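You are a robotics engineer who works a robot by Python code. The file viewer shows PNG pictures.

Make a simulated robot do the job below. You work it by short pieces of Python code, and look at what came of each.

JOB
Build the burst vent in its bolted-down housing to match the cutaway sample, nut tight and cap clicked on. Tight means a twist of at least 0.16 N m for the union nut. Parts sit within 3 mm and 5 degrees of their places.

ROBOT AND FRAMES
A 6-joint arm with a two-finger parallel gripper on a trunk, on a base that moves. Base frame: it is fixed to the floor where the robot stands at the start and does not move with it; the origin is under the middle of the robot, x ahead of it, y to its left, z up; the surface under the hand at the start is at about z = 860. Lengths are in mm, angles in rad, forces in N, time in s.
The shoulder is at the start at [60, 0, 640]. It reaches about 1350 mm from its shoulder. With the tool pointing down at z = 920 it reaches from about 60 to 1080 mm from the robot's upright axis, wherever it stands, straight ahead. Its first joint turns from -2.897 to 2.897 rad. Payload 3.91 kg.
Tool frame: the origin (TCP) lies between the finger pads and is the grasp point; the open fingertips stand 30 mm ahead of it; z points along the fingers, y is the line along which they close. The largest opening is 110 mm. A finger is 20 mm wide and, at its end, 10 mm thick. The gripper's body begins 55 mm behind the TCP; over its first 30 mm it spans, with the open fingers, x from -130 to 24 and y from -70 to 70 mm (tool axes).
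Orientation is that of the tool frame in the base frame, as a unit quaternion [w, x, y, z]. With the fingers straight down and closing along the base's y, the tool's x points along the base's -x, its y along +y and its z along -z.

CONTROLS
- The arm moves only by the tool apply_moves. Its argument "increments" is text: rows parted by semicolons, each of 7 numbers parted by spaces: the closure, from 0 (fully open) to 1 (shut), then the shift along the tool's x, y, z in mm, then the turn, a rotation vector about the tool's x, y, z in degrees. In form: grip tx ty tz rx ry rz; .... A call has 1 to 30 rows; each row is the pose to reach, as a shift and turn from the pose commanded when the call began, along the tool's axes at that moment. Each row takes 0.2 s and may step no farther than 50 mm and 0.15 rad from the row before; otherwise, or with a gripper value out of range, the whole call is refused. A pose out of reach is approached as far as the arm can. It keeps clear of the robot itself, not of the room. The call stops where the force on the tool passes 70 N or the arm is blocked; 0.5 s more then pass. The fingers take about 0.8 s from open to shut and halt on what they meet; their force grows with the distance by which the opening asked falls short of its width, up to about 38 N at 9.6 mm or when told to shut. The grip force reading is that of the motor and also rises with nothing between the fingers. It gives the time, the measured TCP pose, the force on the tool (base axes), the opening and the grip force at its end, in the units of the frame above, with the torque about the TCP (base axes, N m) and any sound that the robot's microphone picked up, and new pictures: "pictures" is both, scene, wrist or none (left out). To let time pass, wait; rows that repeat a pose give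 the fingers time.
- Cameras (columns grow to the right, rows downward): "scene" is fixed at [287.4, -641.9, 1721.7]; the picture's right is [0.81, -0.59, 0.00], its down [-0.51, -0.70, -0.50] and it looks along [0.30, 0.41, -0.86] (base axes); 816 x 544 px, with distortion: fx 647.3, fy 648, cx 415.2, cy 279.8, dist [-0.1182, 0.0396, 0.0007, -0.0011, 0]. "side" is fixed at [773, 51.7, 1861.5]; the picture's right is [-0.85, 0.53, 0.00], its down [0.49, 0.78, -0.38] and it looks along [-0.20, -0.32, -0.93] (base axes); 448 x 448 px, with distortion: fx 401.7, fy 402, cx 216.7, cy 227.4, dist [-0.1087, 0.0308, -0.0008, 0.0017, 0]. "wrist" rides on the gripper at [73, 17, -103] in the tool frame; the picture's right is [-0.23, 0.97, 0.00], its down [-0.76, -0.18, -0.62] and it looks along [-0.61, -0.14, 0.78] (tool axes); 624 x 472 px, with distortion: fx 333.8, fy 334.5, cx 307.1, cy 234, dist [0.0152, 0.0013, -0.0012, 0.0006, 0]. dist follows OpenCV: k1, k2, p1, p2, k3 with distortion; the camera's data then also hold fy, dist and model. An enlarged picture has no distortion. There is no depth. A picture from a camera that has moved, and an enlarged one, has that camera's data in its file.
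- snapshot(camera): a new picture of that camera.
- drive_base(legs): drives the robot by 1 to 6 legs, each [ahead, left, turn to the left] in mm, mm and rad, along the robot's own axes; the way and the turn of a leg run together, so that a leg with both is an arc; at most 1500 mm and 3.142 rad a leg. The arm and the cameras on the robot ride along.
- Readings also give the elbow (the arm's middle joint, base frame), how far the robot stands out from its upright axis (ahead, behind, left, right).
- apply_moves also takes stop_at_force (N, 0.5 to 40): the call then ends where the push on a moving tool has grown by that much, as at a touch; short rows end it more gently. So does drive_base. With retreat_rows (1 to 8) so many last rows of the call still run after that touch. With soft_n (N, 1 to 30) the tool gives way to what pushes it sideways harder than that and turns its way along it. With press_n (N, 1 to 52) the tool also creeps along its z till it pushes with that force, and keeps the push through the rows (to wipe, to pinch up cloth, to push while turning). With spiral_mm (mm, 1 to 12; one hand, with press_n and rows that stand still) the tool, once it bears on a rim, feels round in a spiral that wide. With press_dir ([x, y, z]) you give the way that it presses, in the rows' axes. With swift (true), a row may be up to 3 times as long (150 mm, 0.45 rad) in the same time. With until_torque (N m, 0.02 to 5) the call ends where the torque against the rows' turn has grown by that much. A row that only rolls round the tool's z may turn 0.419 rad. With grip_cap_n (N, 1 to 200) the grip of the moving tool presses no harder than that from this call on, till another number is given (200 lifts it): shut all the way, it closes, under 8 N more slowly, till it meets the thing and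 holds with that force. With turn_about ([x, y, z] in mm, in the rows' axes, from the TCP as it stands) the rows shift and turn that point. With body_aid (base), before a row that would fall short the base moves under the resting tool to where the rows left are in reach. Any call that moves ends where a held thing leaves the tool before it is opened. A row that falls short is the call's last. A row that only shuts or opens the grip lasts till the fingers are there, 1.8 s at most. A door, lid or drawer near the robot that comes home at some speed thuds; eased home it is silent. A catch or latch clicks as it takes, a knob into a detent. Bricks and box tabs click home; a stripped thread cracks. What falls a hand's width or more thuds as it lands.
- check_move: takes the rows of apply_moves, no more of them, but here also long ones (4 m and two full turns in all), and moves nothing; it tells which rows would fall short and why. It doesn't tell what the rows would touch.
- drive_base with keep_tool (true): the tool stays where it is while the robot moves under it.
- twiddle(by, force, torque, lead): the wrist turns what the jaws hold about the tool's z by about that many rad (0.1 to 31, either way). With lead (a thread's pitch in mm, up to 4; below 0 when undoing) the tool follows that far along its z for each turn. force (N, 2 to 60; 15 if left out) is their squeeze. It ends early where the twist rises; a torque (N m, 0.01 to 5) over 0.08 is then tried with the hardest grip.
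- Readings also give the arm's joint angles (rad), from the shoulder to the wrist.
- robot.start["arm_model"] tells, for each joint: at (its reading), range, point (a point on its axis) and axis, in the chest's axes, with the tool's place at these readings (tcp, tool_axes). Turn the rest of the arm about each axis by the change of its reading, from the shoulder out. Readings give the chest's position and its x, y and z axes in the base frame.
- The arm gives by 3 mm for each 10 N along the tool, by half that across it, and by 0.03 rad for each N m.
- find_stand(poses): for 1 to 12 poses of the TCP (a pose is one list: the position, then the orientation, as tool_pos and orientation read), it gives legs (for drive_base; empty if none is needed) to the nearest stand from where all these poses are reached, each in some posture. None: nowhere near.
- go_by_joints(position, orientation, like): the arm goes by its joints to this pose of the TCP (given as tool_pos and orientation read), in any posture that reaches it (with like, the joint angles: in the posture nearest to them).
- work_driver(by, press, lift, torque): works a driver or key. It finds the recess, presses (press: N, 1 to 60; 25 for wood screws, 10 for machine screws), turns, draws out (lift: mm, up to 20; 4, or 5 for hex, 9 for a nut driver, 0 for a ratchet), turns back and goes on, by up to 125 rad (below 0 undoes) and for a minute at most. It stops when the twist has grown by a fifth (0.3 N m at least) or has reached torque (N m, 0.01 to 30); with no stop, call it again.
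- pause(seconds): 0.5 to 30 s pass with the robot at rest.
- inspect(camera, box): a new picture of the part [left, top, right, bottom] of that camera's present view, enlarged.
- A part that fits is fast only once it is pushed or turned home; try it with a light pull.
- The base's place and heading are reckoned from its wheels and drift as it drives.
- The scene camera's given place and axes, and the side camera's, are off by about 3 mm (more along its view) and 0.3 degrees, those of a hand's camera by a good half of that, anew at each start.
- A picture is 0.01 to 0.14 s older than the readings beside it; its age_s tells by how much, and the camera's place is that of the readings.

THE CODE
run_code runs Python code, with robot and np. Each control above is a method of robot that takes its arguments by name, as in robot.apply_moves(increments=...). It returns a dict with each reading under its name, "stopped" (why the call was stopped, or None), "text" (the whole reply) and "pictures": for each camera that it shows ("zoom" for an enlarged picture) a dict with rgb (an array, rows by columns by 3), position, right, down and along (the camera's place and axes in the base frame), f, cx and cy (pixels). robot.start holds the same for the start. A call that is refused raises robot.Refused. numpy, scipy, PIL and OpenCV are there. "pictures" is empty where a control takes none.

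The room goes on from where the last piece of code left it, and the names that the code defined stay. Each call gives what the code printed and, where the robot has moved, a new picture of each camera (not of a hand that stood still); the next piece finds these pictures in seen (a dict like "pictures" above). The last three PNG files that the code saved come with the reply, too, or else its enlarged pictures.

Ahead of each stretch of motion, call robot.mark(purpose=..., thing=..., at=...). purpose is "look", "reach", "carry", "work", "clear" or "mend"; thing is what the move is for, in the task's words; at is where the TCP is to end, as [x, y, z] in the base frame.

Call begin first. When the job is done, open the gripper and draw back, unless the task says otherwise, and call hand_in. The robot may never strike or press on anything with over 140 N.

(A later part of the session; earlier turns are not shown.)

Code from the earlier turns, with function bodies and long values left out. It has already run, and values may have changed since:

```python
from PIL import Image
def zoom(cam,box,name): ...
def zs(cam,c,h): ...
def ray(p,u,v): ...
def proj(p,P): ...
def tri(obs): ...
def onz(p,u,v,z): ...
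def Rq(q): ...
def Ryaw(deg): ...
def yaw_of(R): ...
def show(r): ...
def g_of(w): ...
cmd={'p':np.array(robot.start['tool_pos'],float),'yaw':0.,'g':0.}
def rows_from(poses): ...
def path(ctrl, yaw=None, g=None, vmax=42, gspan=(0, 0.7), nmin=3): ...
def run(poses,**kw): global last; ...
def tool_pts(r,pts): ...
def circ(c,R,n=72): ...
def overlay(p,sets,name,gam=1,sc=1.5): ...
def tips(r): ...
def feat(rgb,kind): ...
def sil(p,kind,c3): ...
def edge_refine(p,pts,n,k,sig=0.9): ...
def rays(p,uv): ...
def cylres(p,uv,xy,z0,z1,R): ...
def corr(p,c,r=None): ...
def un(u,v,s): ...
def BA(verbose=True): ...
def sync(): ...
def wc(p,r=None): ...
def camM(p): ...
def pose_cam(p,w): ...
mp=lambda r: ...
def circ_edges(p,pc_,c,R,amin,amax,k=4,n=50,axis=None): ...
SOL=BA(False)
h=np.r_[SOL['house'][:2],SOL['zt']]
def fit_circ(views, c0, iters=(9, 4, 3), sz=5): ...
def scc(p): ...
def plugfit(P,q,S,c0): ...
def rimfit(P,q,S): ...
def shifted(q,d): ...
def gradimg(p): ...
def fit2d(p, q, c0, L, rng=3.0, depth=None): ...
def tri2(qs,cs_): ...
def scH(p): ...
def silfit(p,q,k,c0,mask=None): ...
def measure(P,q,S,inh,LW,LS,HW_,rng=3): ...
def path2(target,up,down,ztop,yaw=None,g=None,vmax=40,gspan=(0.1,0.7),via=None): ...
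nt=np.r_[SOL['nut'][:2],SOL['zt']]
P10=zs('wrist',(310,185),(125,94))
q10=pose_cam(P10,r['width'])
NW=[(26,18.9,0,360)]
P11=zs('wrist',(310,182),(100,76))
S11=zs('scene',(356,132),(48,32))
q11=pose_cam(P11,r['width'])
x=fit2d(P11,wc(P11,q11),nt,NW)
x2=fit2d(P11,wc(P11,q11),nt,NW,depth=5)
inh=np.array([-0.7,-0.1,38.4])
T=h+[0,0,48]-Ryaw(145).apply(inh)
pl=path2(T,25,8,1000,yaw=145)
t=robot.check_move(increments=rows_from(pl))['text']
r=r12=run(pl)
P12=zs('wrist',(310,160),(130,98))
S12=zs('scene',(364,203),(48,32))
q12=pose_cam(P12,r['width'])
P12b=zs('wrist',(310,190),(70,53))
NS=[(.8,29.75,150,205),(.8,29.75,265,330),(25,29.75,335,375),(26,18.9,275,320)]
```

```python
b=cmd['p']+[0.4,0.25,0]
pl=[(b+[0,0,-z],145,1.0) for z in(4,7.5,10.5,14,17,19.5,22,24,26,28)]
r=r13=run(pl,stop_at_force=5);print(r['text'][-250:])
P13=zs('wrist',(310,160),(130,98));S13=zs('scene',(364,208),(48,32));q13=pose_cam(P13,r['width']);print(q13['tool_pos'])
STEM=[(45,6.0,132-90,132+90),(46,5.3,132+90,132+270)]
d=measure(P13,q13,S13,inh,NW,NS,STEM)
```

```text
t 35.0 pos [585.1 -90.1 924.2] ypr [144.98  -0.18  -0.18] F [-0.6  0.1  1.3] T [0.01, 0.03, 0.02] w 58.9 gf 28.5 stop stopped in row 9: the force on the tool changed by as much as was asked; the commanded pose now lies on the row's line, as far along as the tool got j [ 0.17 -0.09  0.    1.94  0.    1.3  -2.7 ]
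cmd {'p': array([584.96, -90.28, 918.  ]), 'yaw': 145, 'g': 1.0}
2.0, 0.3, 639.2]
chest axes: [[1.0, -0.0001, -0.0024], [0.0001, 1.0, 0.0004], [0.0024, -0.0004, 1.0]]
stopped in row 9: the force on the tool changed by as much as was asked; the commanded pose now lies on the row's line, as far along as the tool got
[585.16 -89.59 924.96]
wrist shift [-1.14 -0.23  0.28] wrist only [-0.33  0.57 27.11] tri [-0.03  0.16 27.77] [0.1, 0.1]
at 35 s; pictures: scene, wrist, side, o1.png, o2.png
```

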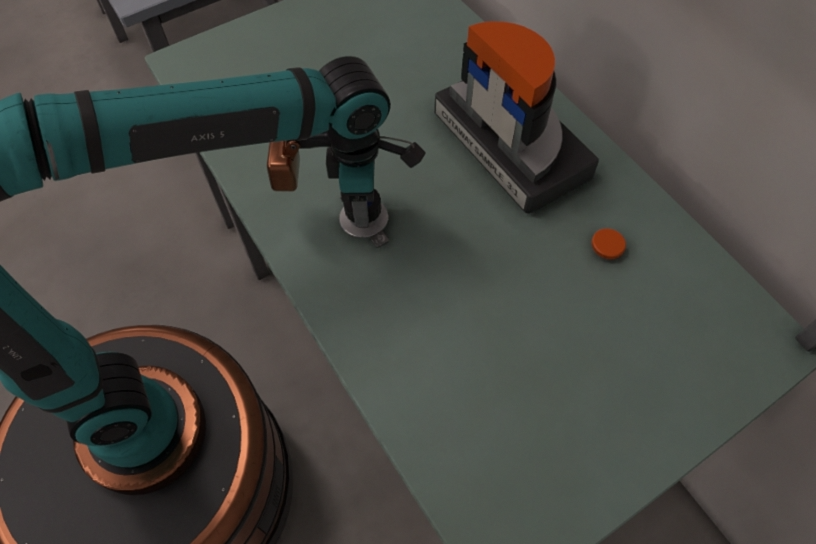

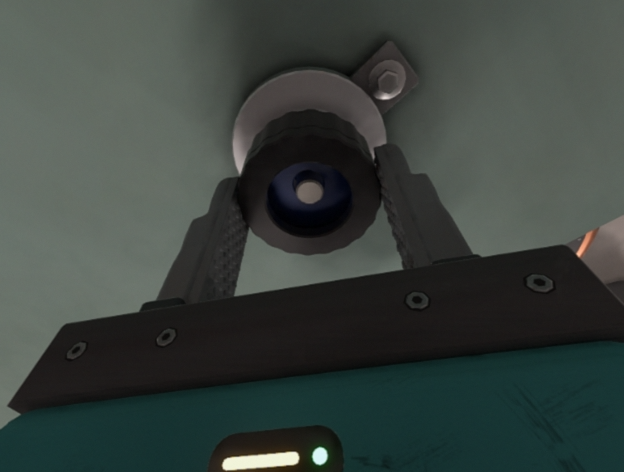

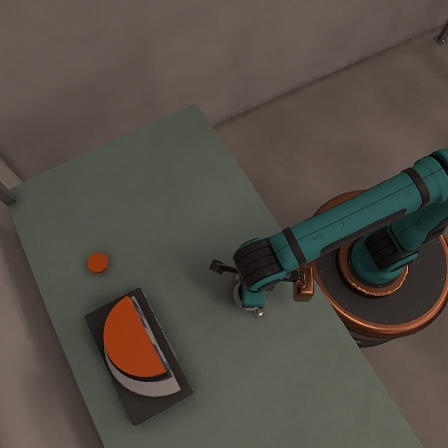

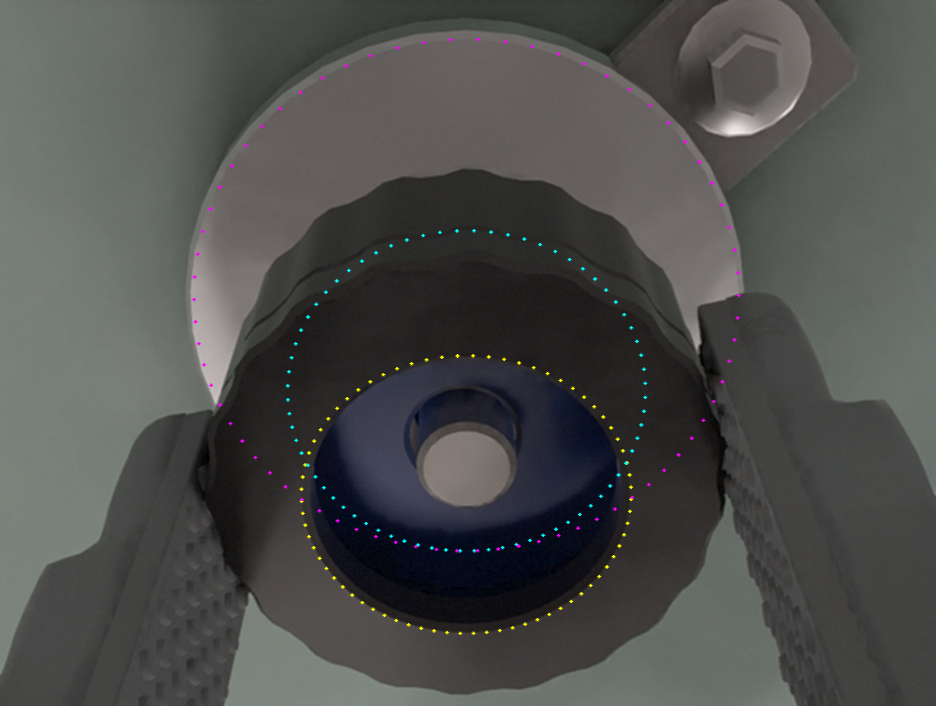

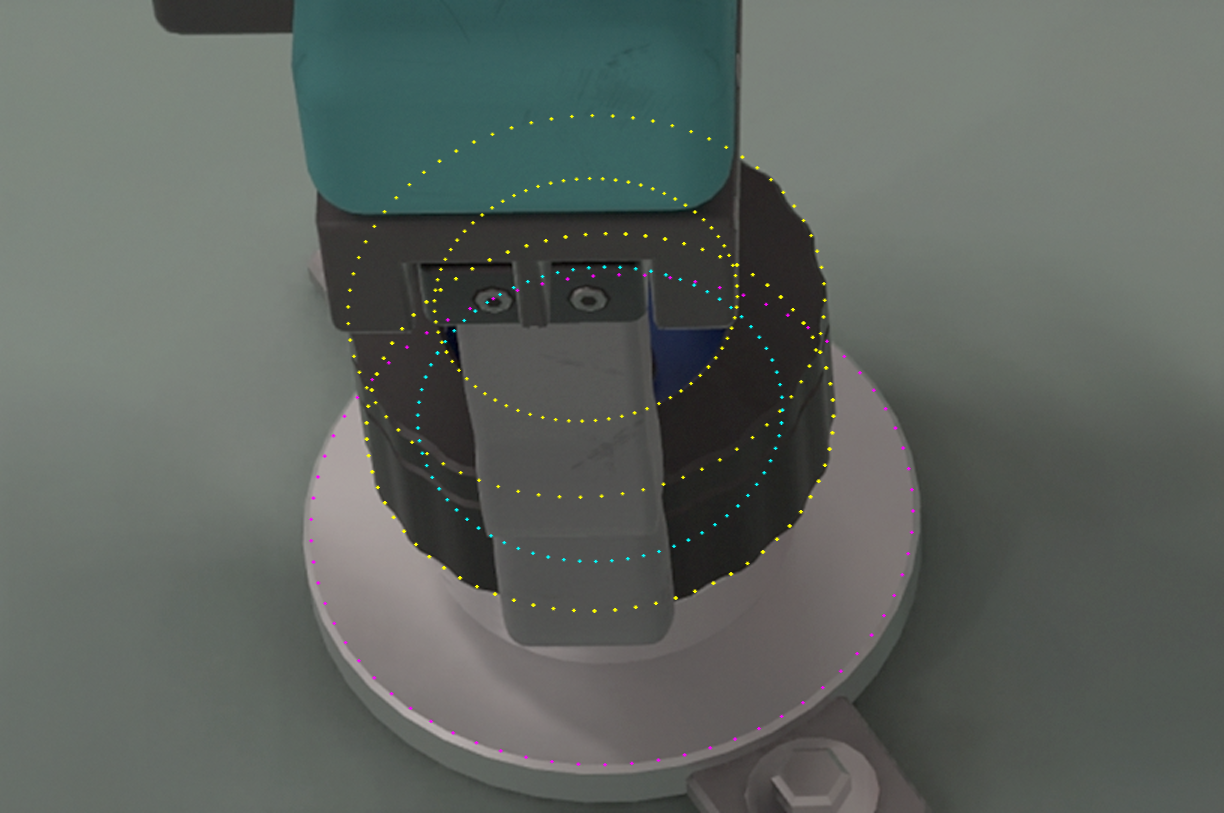

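```python
cmd['p']=np.array([584.96,-90.28,925.0])
robot.mark(purpose='work',thing='union nut',at=[584.5,-90.2,918])
angs=np.cumsum([8,16]+[22.3]*12+[16,8])
rows='; '.join(f'1 0 0 0 0 0 {a:.2f}' for a in angs)
t=robot.check_move(increments=rows)['text'];print(angs[-1],t);assert 'every row' in t
try:
    r=robot.apply_moves(increments=rows,press_n=4,until_torque=0.15,turn_about=[-0.5,0,0])
except robot.Refused as e:
    print('refused',e)
    r=robot.apply_moves(increments=rows,press_n=4,until_torque=0.15)
last=r14=r;show(r);print(r['text'])
P14=zs('wrist',(310,160),(130,98));S14=zs('scene',(364,208),(48,32));q14=pose_cam(P14,r['width']);print(q14['tool_pos'])
def stem(q):
    y=yaw_of(Rq(q['orientation']))[0]-13;return [(45,6.0,y-90,y+90),(46,5.3,y+90,y+270)]
NS2=[(.8,29.75,150,330),(25,29.75,335,360),(25,29.75,125,150)]
d=measure(P14,q14,S14,inh,NW,NS2,stem(q14))
```

```text
315.6000000000001 every row is in reach
t 39.9 pos [585.1 -89.2 923.9] ypr [-170.48   -0.1    -0.12] F [-2.5 -4.8  2.4] T [0.01, -0.01, 0.03] w 58.9 gf 29.4 stop None j [ 0.17 -0.09  0.    1.94  0.    1.29  2.81]
clock: 39.9
tool_pos: [585.1, -89.2, 923.9]
orientation: [-0.001, 0.997, 0.083, -0.001]
wrist_force: [-2.5, -4.8, 2.4]
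wrist_torque: [0.01, -0.01, 0.03]
width: 58.9
grip_force: 29.4
joint angles: [0.169, -0.091, 0.0, 1.939, 0.0, 1.295, 2.806]
elbow: [52.9, 1.9, 1234.8]
joints allow a turn about the tool's z of: [0.175, -5.76]
robot x, y, heading: [-1.4, -1.6, 0.002]
stands out: [687.0, 305.0, 305.0, 305.0]
chest position: [61.8, 0.1, 639.3]
chest axes: [[1.0, 0.0, -0.0021], [0.0, 1.0, 0.0006], [0.0021, -0.0006, 1.0]]
[585.89 -90.72 923.24]
wrist shift [-1.24  0.78  0.6 ] wrist only [ 0.06  0.11 25.71] tri [ 0.   -0.02 25.38] [0.1, 0.1]
at 40 s; pictures: scene, wrist, side, o1.png, o2.png
```

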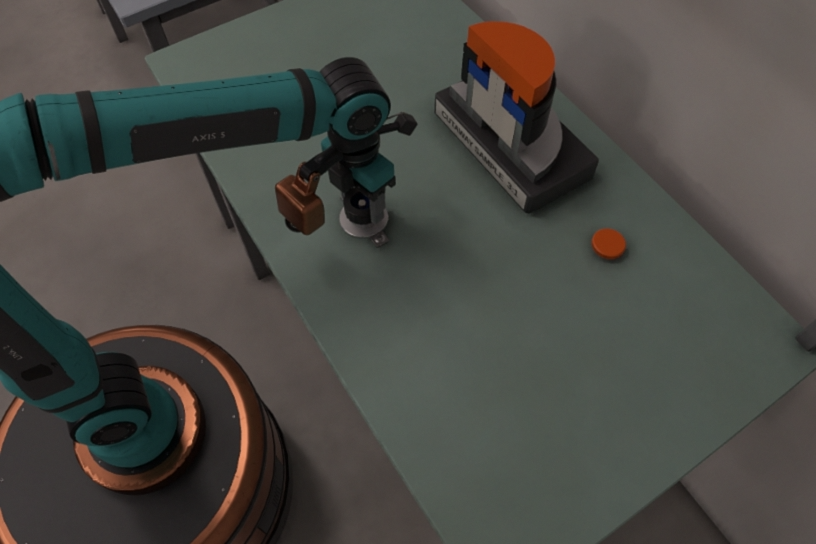

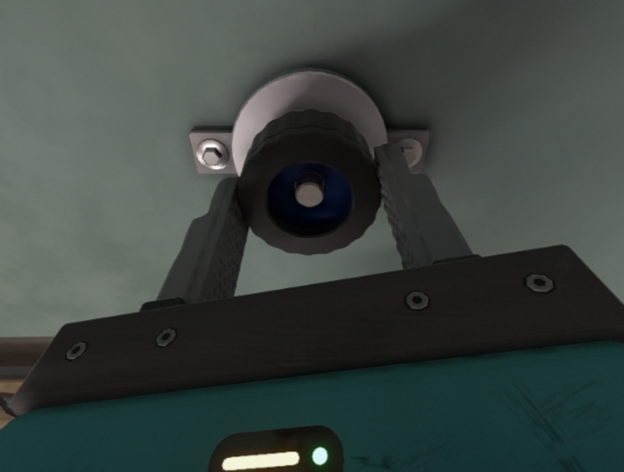

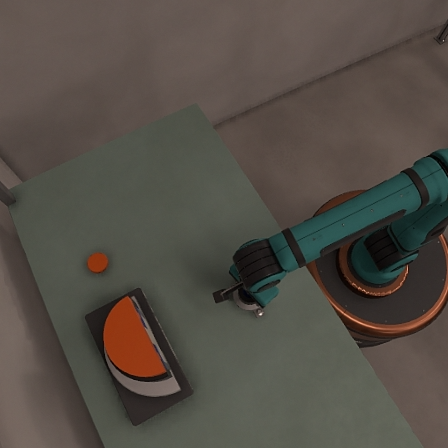

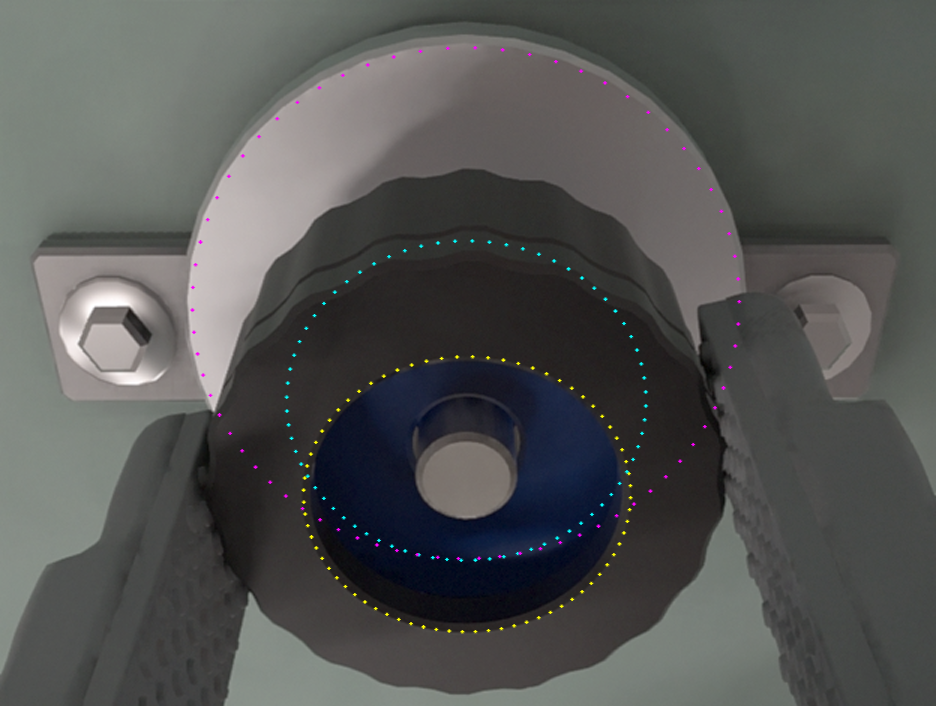

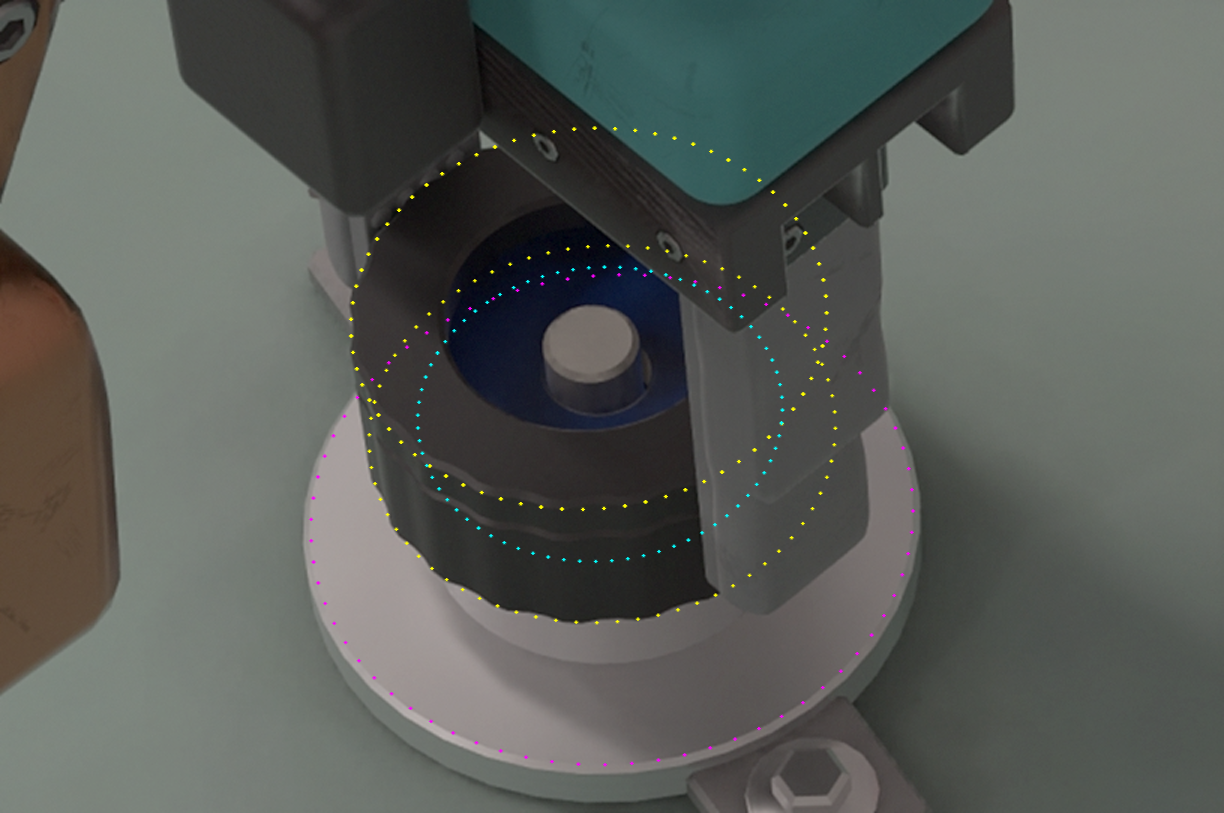

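```python
def prof(total,vm=23.5):
    n=int(np.ceil((abs(total)-48)/vm));return np.cumsum([8,16]+[(abs(total)-48)/n]*n+[16,8])*np.sign(total)
def windback(total,shift=(0,0,0),**kw):
    global last
    t=Rq(last['orientation']).inv().apply(shift);s=f'{t[0]:.2f} {t[1]:.2f} {t[2]:.2f}';g=g_of(72)
    rows=[f'{g:.3f} 0 0 0 0 0 0']+[f'{g:.3f} {s} 0 0 {a:.2f}' for a in prof(-total)]+[f'1 {s} 0 0 {-total:.2f}']
    last=robot.apply_moves(increments='; '.join(rows),**kw);show(last);return last
def screw(angs,tq=0.15,**kw):
    global last
    last=robot.apply_moves(increments='; '.join(f'1 0 0 0 0 0 {a:.2f}' for a in angs),press_n=3,until_torque=tq,**kw);show(last)
    print([l for l in last['text'].split('\n') if 'sound' in l or 'stop' in l or 'allow' in l or 'heard' in l]);return last
windback(315.6,(-0.8,-0.7,0.5))
assert last['stopped'] is None and 56<last['width']<61
r=r15=screw(prof(315.6))
P15=zs('wrist',(310,160),(130,98));S15=zs('scene',(364,208),(48,32));q15=pose_cam(P15,r['width']);print(q15['tool_pos'])
d=measure(P15,q15,S15,inh,NW,NS2,stem(q15))
```

```text
t 45.7 pos [585.3 -90.4 920.5] ypr [144.83  -0.11   0.03] F [2.5 1.8 1.4] T [0.04, -0.03, -0.02] w 59.0 gf 29.7 stop None j [ 0.17 -0.09  0.    1.94  0.    1.29 -2.7 ]
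t 50.5 pos [585.1 -89.1 918.3] ypr [-170.6    -0.01    0.11] F [2.  2.7 3.5] T [0.05, 0.0, 0.03] w 59.0 gf 29.5 stop None j [ 0.17 -0.09  0.    1.95  0.    1.28  2.81]
["joints allow a turn about the tool's z of: [0.175, -5.76]"]
[584.83 -89.68 919.06]
wrist shift [-0.67 -0.27  0.31] wrist only [-1.26  0.13 21.79] tri [-0.23 -0.04 23.46] [0.2, 0.2]
at 51 s; pictures: scene, wrist, side, o1.png, o2.png
```

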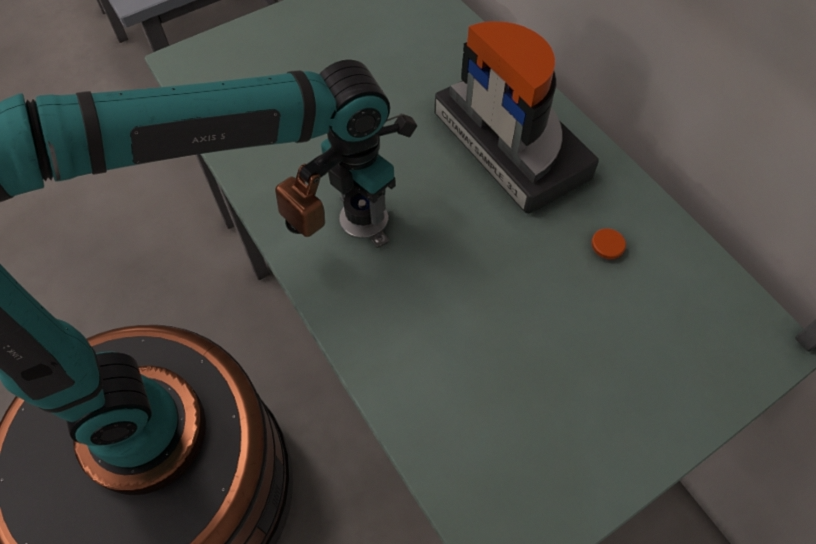

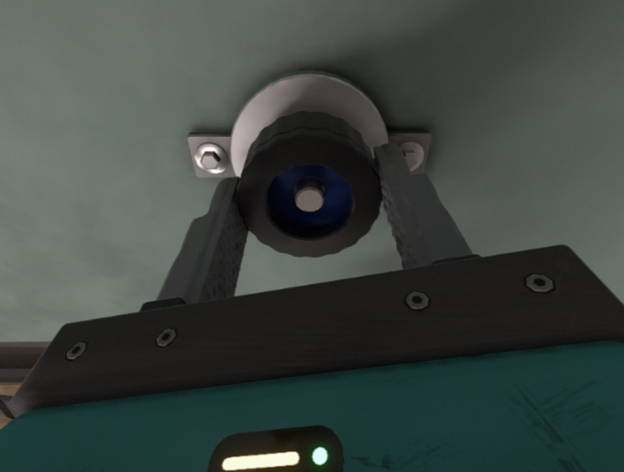

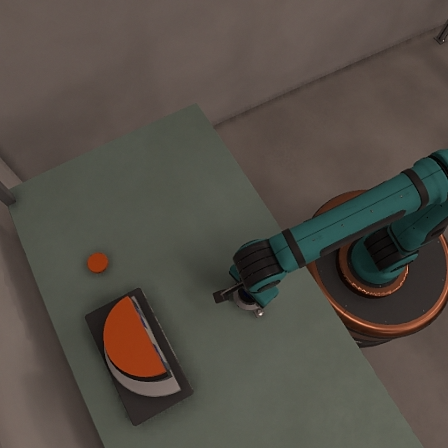

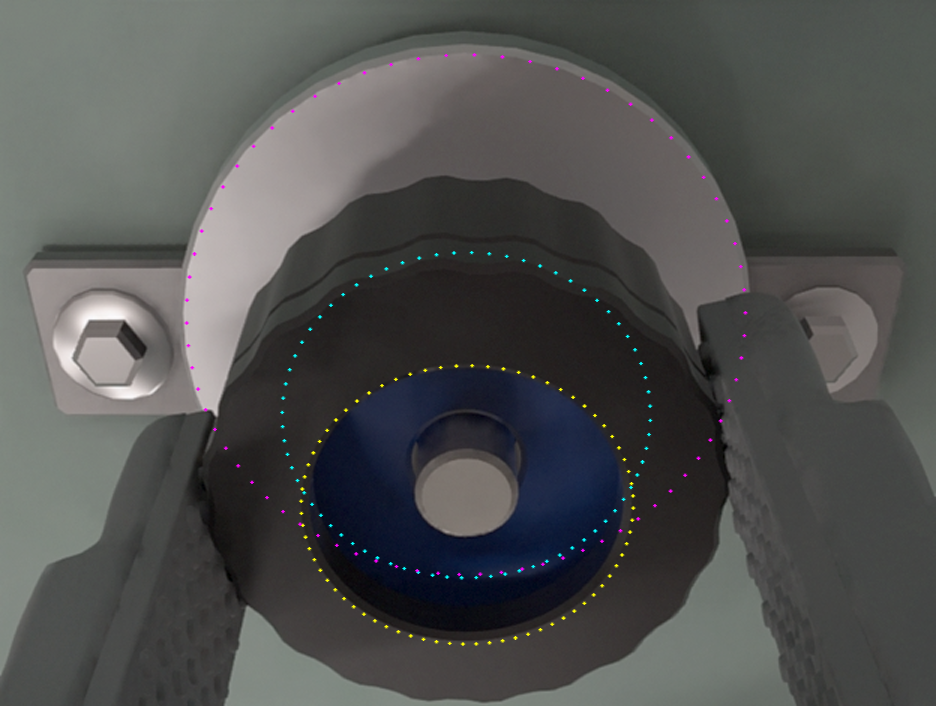

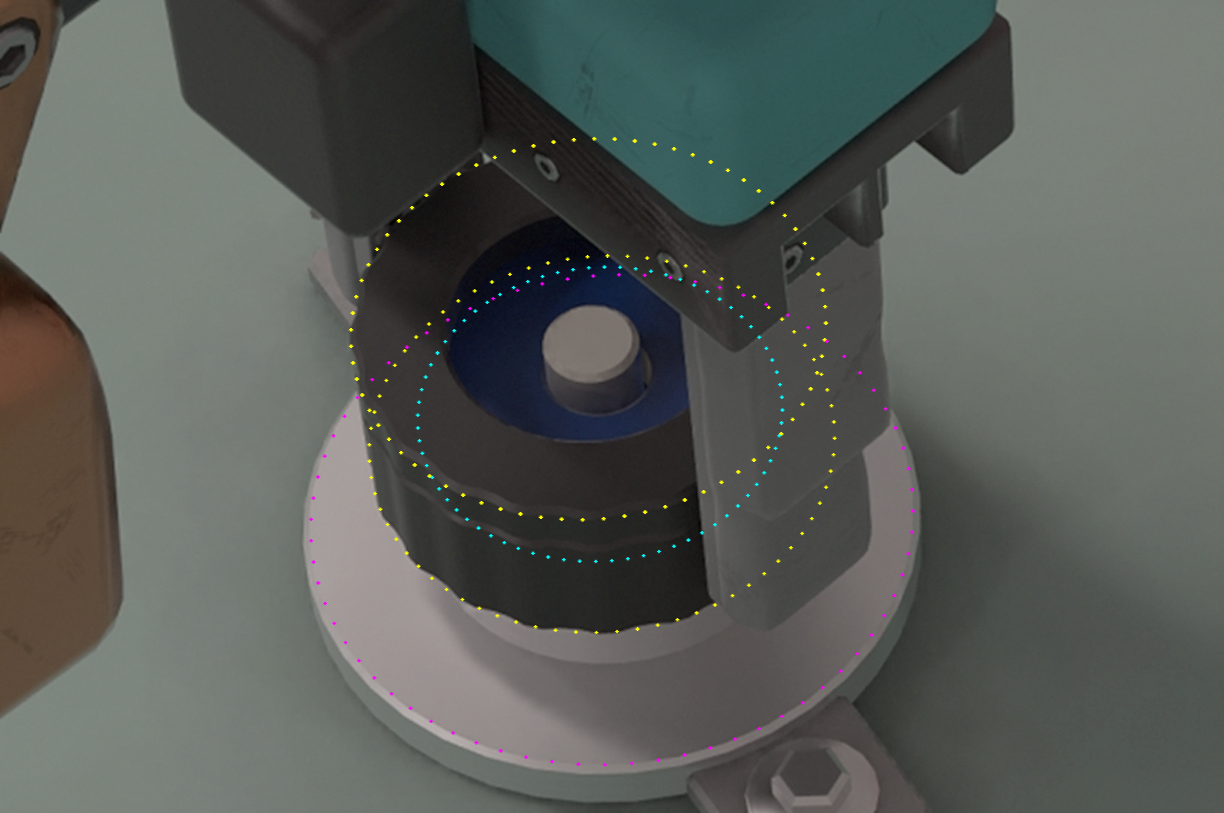

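```python
windback(315.6,(0.3,0.3,1.3),grip_cap_n=10)
assert last['stopped'] is None and 56<last['width']<62
r=r16=screw(prof(315.6,21),tq=0.12)
P16=zs('wrist',(310,160),(130,98));S16=zs('scene',(364,208),(48,32));q16=pose_cam(P16,r['width']);print(q16['tool_pos'])
inh=np.array([-0.5,0,36.8])
d=measure(P16,q16,S16,inh,NW,NS2,stem(q16))
```

```text
t 55.8 pos [584.4 -89.6 919.3] ypr [144.98  -0.07   0.14] F [-0.4 -0.7  1.2] T [0.01, 0.02, 0.03] w 59.5 gf 9.0 stop None j [ 0.17 -0.09  0.    1.95 -0.    1.29 -2.7 ]
t 60.6 pos [584.8 -90.1 917.7] ypr [-170.83   -0.13    0.22] F [-0.9 -1.7  3.5] T [-0.05, -0.02, -0.01] w 59.5 gf 9.0 stop None j [ 0.17 -0.09  0.    1.95 -0.01  1.28  2.81]
["joints allow a turn about the tool's z of: [0.175, -5.76]"]
[584.54 -88.92 918.09]
wrist shift [-0.56 -1.02  0.25] wrist only [ 0.29  0.08 21.49] tri [ 0.17 -0.   21.08] [0.1, 0.1]
at 61 s; pictures: scene, wrist, side, o1.png, o2.png
```

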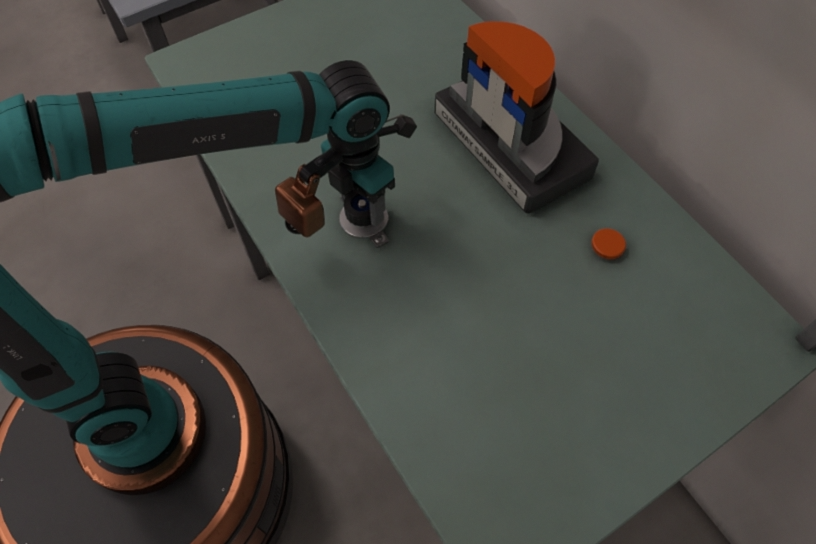

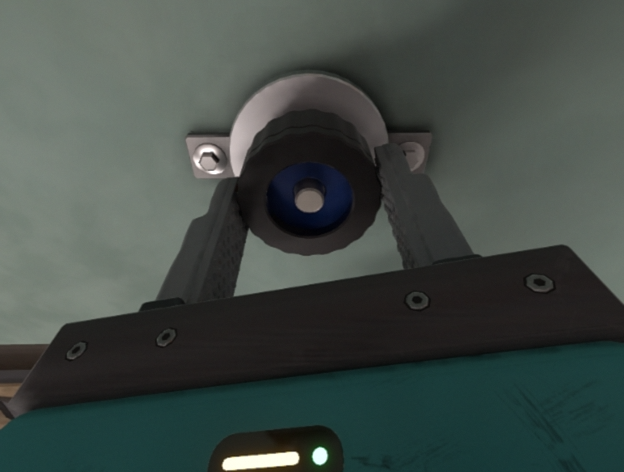

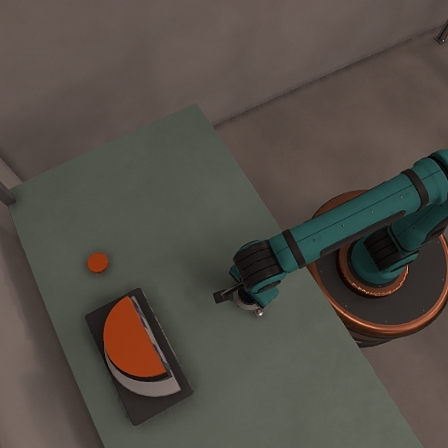

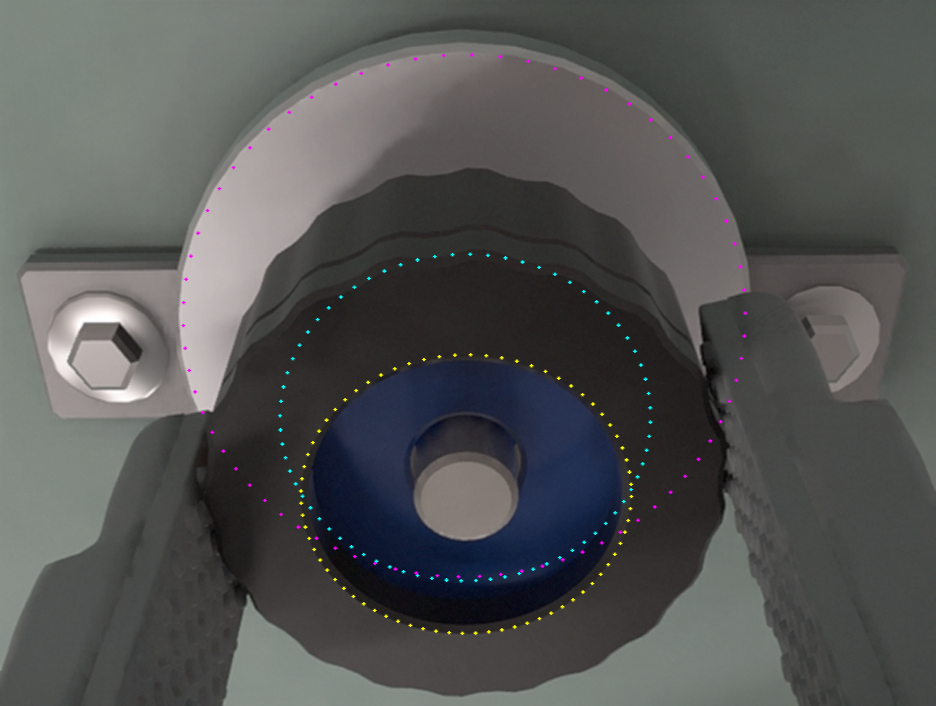

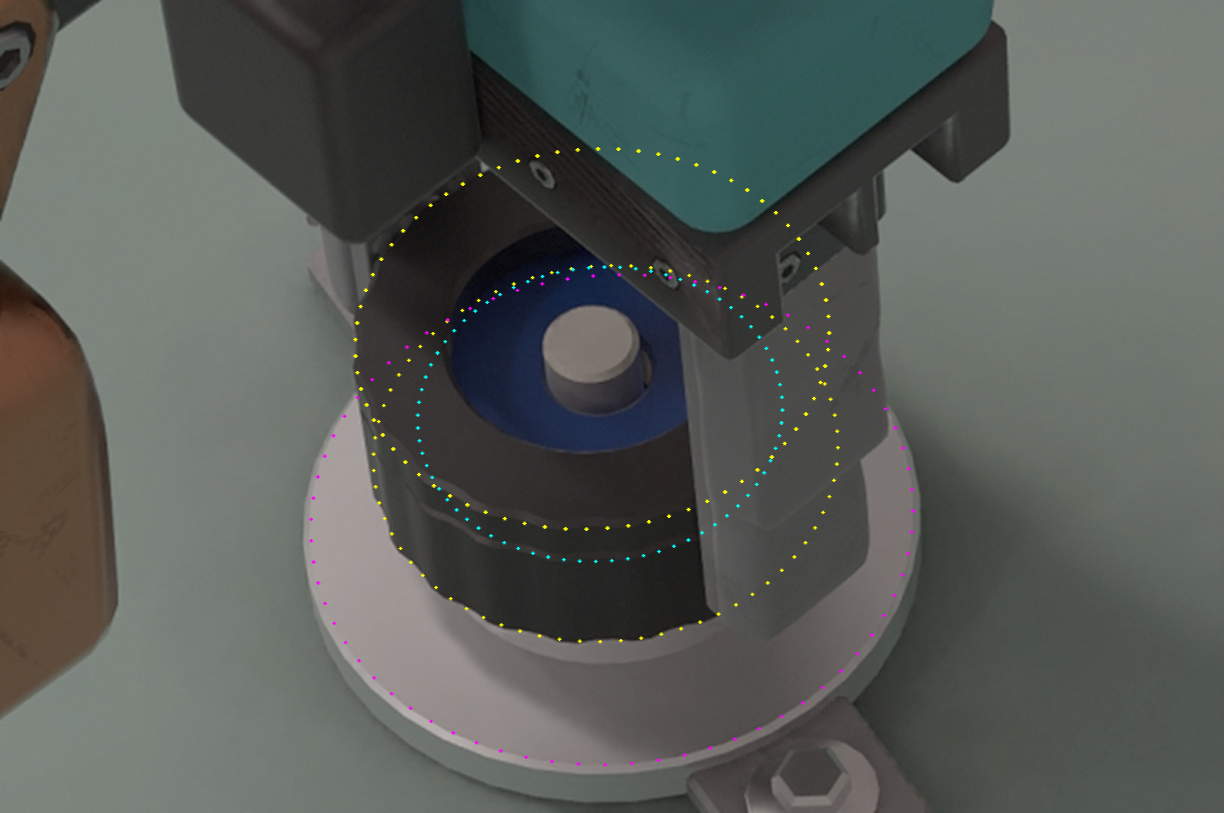

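```python
windback(283,(0,0,1.0))
assert last['stopped'] is None and 56<last['width']<62
angs=np.cumsum([8,15,19,19,16,12,9]+[5]*23)
r=r17=screw(angs,tq=0.2);print(r['text'])
P17=zs('wrist',(310,160),(130,98));S17=zs('scene',(364,208),(48,32));q17=pose_cam(P17,r['width']);print(q17['tool_pos'])
d=measure(P17,q17,S17,inh,NW,NS2,stem(q17))
```

```text
t 65.6 pos [585.  -89.8 918.1] ypr [112.59  -0.1    0.06] F [ 3.1  1.5 -0.2] T [0.01, -0.01, -0.01] w 59.5 gf 7.7 stop None j [ 0.17 -0.09  0.    1.95  0.    1.28 -2.13]
t 69.3 pos [583.5 -88.9 915.6] ypr [-18.19   0.     0.  ] F [-0.9 -0.4  0.8] T [-0.03, 0.02, -0.29] w 58.6 gf 11.0 stop stopped in row 15: the torque grew by the amount asked; the commanded pose is now the measured one j [ 0.17 -0.09  0.    1.95  0.    1.28  0.15]
["joints allow a turn about the tool's z of: [2.793, -3.142]", 'stopped in row 15: the torque grew by the amount asked; the commanded pose is now the measured one']
clock: 69.3
tool_pos: [583.5, -88.9, 915.6]
orientation: [0.0, 0.158, 0.987, 0.0]
wrist_force: [-0.9, -0.4, 0.8]
wrist_torque: [-0.03, 0.02, -0.29]
width: 58.6
grip_force: 11.0
joint angles: [0.169, -0.093, 0.0, 1.951, 0.0, 1.281, 0.147]
elbow: [51.0, 2.8, 1238.9]
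joints allow a turn about the tool's z of: [2.793, -3.142]
robot x, y, heading: [-1.5, -1.6, 0.002]
stands out: [719.0, 305.0, 305.0, 305.0]
chest position: [62.0, 0.3, 639.2]
chest axes: [[1.0, -0.0001, -0.0025], [0.0001, 1.0, 0.0003], [0.0025, -0.0003, 1.0]]
stopped in row 15: the torque grew by the amount asked; the commanded pose is now the measured one
[584.03 -88.83 916.34]
wrist shift [-0.54 -1.01  0.03] wrist only [-0.72  0.9  19.5 ] tri [ 0.14  0.71 18.86] [0.5, 0.5]
at 69 s; pictures: scene, wrist, side, o1.png, o2.png
```

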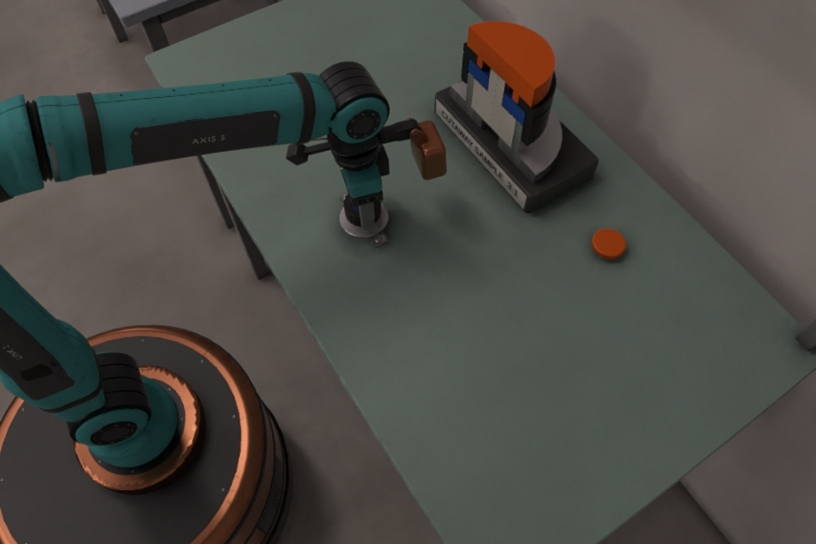

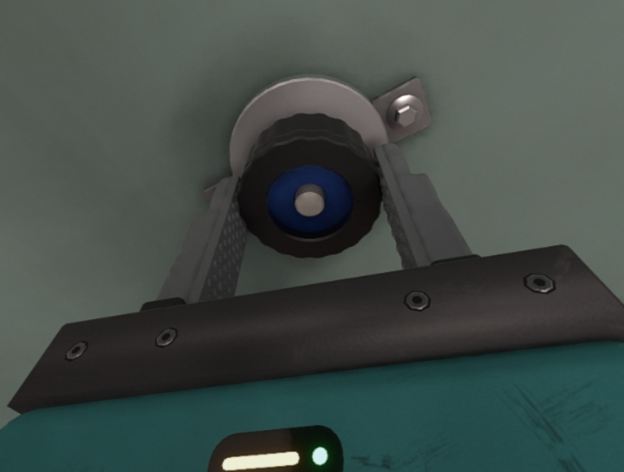

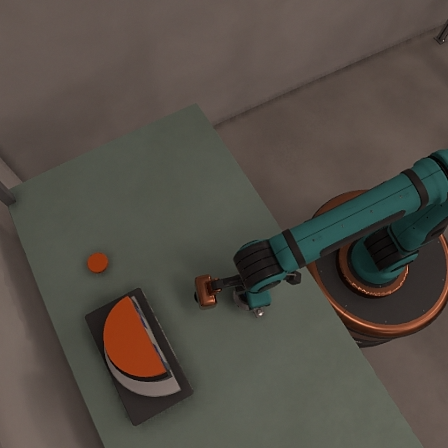

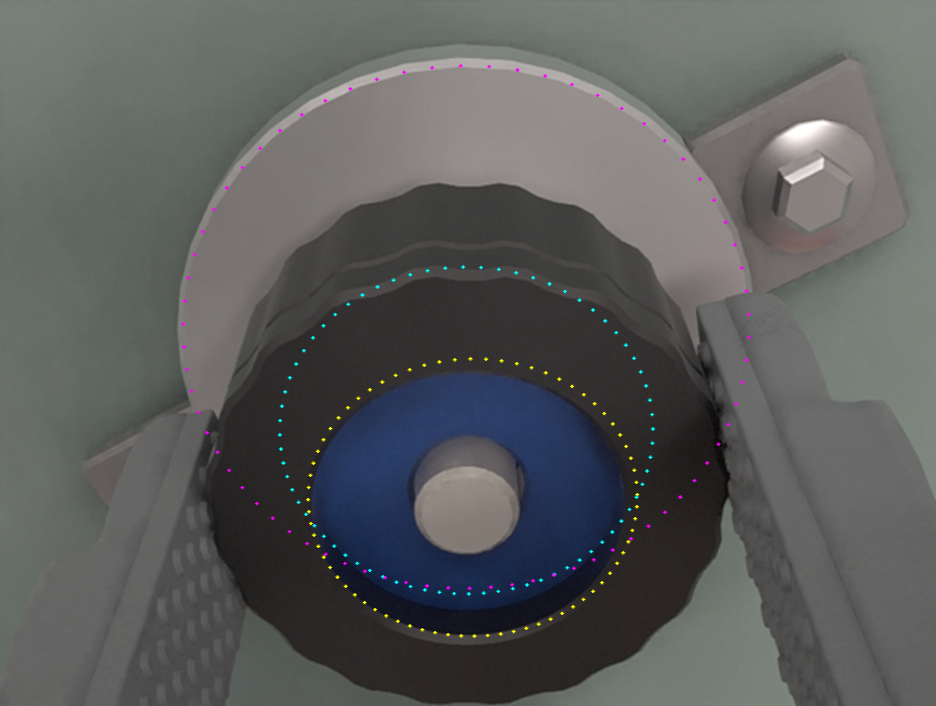

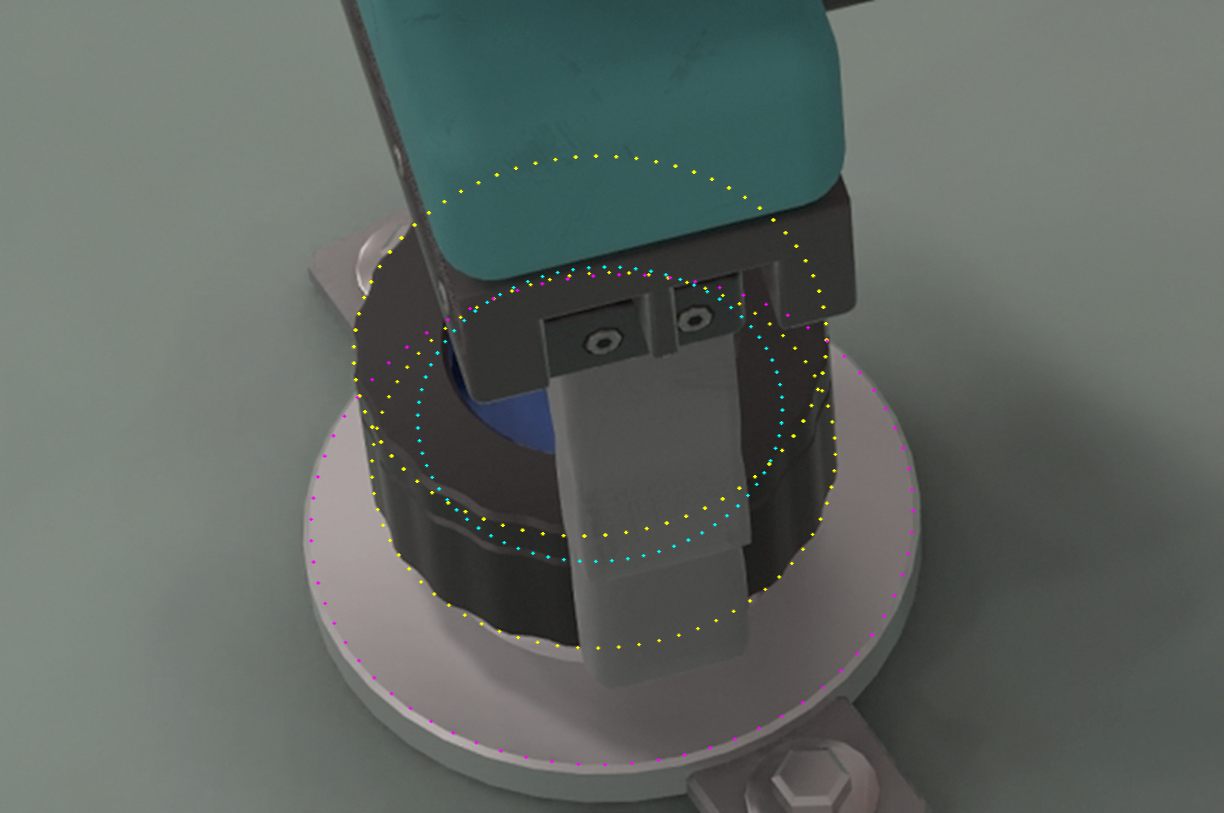

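```python
Fa=zs('scene',(356,212),(21,14))
r=last=robot.apply_moves(increments='1 0 0 0 0 0 0.7; 1 0 0 0 0 0 1.3; 1 0 0 0 0 0 1.7');show(r);print(r['text'])
Fb=zs('scene',(356,212),(21,14))
Image.fromarray((255*(np.vstack([Fa['rgb'],Fb['rgb']])/255.)**.55).astype(np.uint8)).save('o1.png')
```

```text
t 70.1 pos [583.6 -88.9 915.6] ypr [-18.64   0.11  -0.02] F [-1.4 -1.5 -0.6] T [0.04, -0.02, 0.29] w 58.7 gf 10.1 stop None j [ 0.17 -0.09  0.    1.95  0.    1.28  0.15]
clock: 70.1
tool_pos: [583.6, -88.9, 915.6]
orientation: [-0.001, 0.162, 0.987, 0.0]
wrist_force: [-1.4, -1.5, -0.6]
wrist_torque: [0.04, -0.02, 0.29]
width: 58.7
grip_force: 10.1
joint angles: [0.169, -0.093, 0.0, 1.951, 0.0, 1.281, 0.155]
elbow: [51.0, 2.8, 1238.9]
joints allow a turn about the tool's z of: [2.793, -3.142]
robot x, y, heading: [-1.4, -1.6, 0.002]
stands out: [719.0, 305.0, 305.0, 305.0]
chest position: [62.1, 0.2, 639.2]
chest axes: [[1.0, 0.0, -0.0024], [0.0, 1.0, 0.0004], [0.0024, -0.0004, 1.0]]
at 70 s; pictures: scene, wrist, side, o1.png
```

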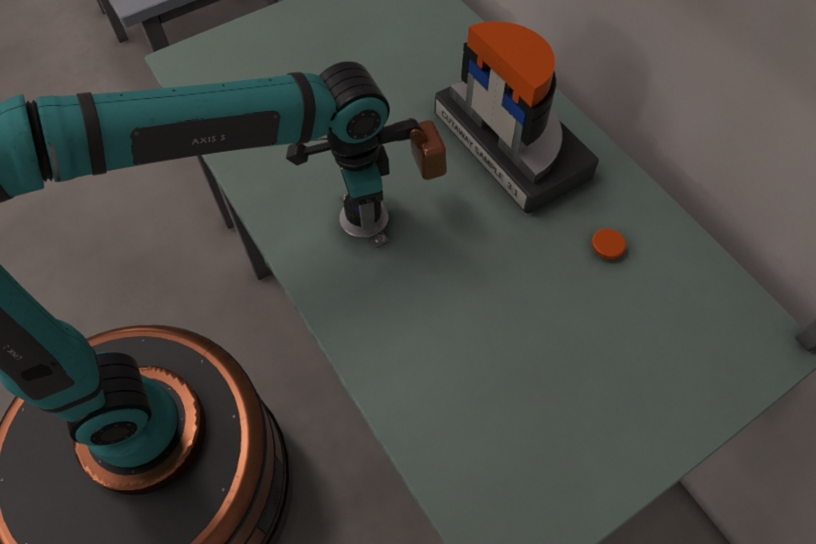

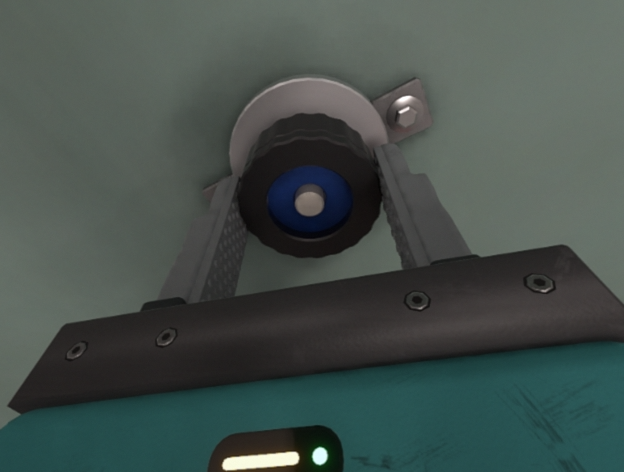

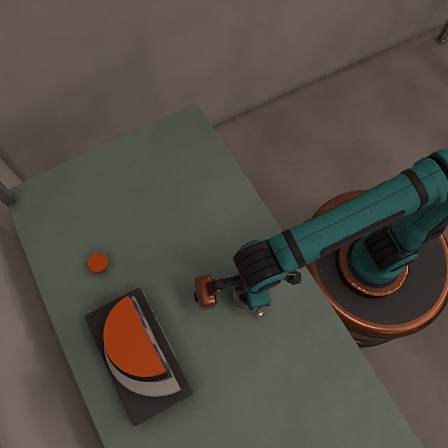

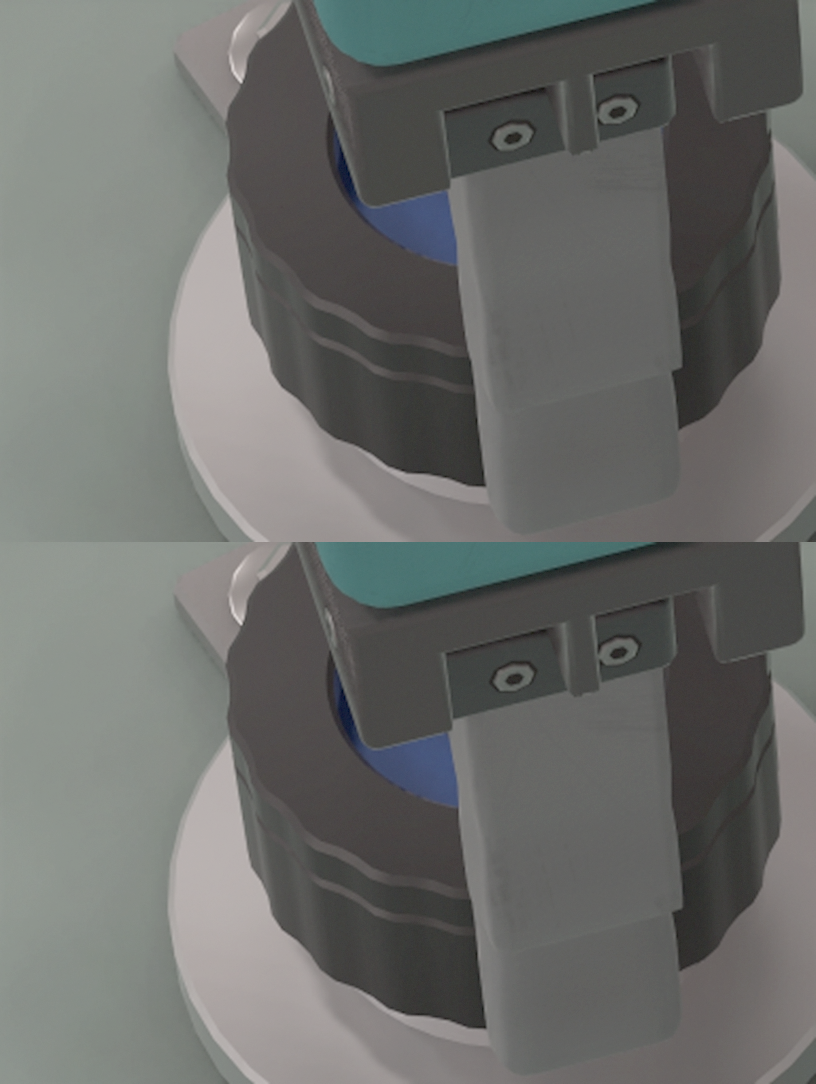

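```python
cp=np.r_[SOL['cap'][:2],SOL['zt']]
cmd.update(p=np.array([583.8,-89.4,915.9]),yaw=-19.3,g=1.0)
def clearance(pl):
    body=np.array([[-135,25,-55],[-135,-45,-55],[-85,25,-55],[-24,70,-55],[24,70,-55],[90,35,-90],[-50,45,-55],[-10,55,30],[10,55,30]])
    S=np.array([[834+0.045*(y+200),y] for y in np.arange(-196,-10,4)]+[[838+90*np.sin(a),-105-90*np.cos(a)] for a in np.linspace(0,1.5,20)])
    return min(np.linalg.norm((p+Ryaw(y).apply(body))[:,None,:2]-S[None],axis=2).min() for p,y,g in pl)
sv=dict(cmd);cmd['g']=g_of(74)
pl=path2([cp[0],cp[1],916],25,8,1000,g=g_of(72),via=[660,-340,1000]);cmd.update(sv)
print(len(pl),clearance(pl));t=robot.check_move(increments=rows_from(pl))['text'];print(t);assert 'every row' in t and clearance(pl)>50
robot.mark(purpose='clear',thing='union nut',at=[584,-90,916])
run([(cmd['p'],cmd['yaw'],g_of(74))],grip_cap_n=200)
cmd['yaw']=float(yaw_of(Rq(last['orientation']))[0])
pl=path2([cp[0],cp[1],917],25,8,1000,g=g_of(70),via=[660,-340,1000])
robot.mark(purpose='reach',thing='cap',at=[871.2,-366.4,898])
r=r18=run(pl)
P18=zs('wrist',(310,165),(110,83));S18=zs('scene',(609,238),(48,32));q18=pose_cam(P18,r['width']);print(q18['tool_pos'])
x=silfit(P18,wc(P18,q18),'cap',cp);t_est=q18['tool_pos']+cp-x;print(x,t_est)
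for p,n in[(wc(P18,q18),'o1'),(scc(S18),'o2')]:
    overlay(p,[tips(q18),circ(cp+[0,0,15.8],26.9),circ(cp+[0,0,7.8],26.9)],n,.7)
Hp=zs('scene',(364,208),(48,32));Hd=zs('side',(249,293),(28,28));overlay(scH(Hp),[circ(h+[0,0,45],6.1,24),circ(h+[0,0,46],18.9),circ(h+[0,0,45],29.8)],'o3',.6,1.3)
```

```text
16 60.24465191362295
every row is in reach
t 70.7 pos [583.8 -88.4 915.4] ypr [-19.11   0.     0.  ] F [-0.9 -0.4  0.6] T [0.04, 0.01, 0.0] w 73.6 gf 0.0 stop None j [ 0.17 -0.09  0.    1.95  0.    1.28  0.16]
cmd {'p': array([583.8, -89.4, 915.9]), 'yaw': -19.3, 'g': 0.32727272727272727}
t 75.0 pos [ 869.5 -369.6  916.2] ypr [-19.11  -0.21   0.15] F [-0.2  0.3 -0.3] T [0.02, 0.02, -0.02] w 70.6 gf 0.0 stop None j [ 0.43  0.52  0.    1.14  0.    1.47 -0.09]
cmd {'p': array([ 871.18, -366.43,  917.  ]), 'yaw': np.float64(-19.113055227897352), 'g': np.float64(0.36363636363636365)}
[ 871.08 -368.23  919.02]
mad 0.031914539150569965
[ 872.06 -366.54  861.92] [ 870.19 -368.11  916.7 ]
at 75 s; pictures: scene, wrist, side, o1.png, o2.png, o3.png
```

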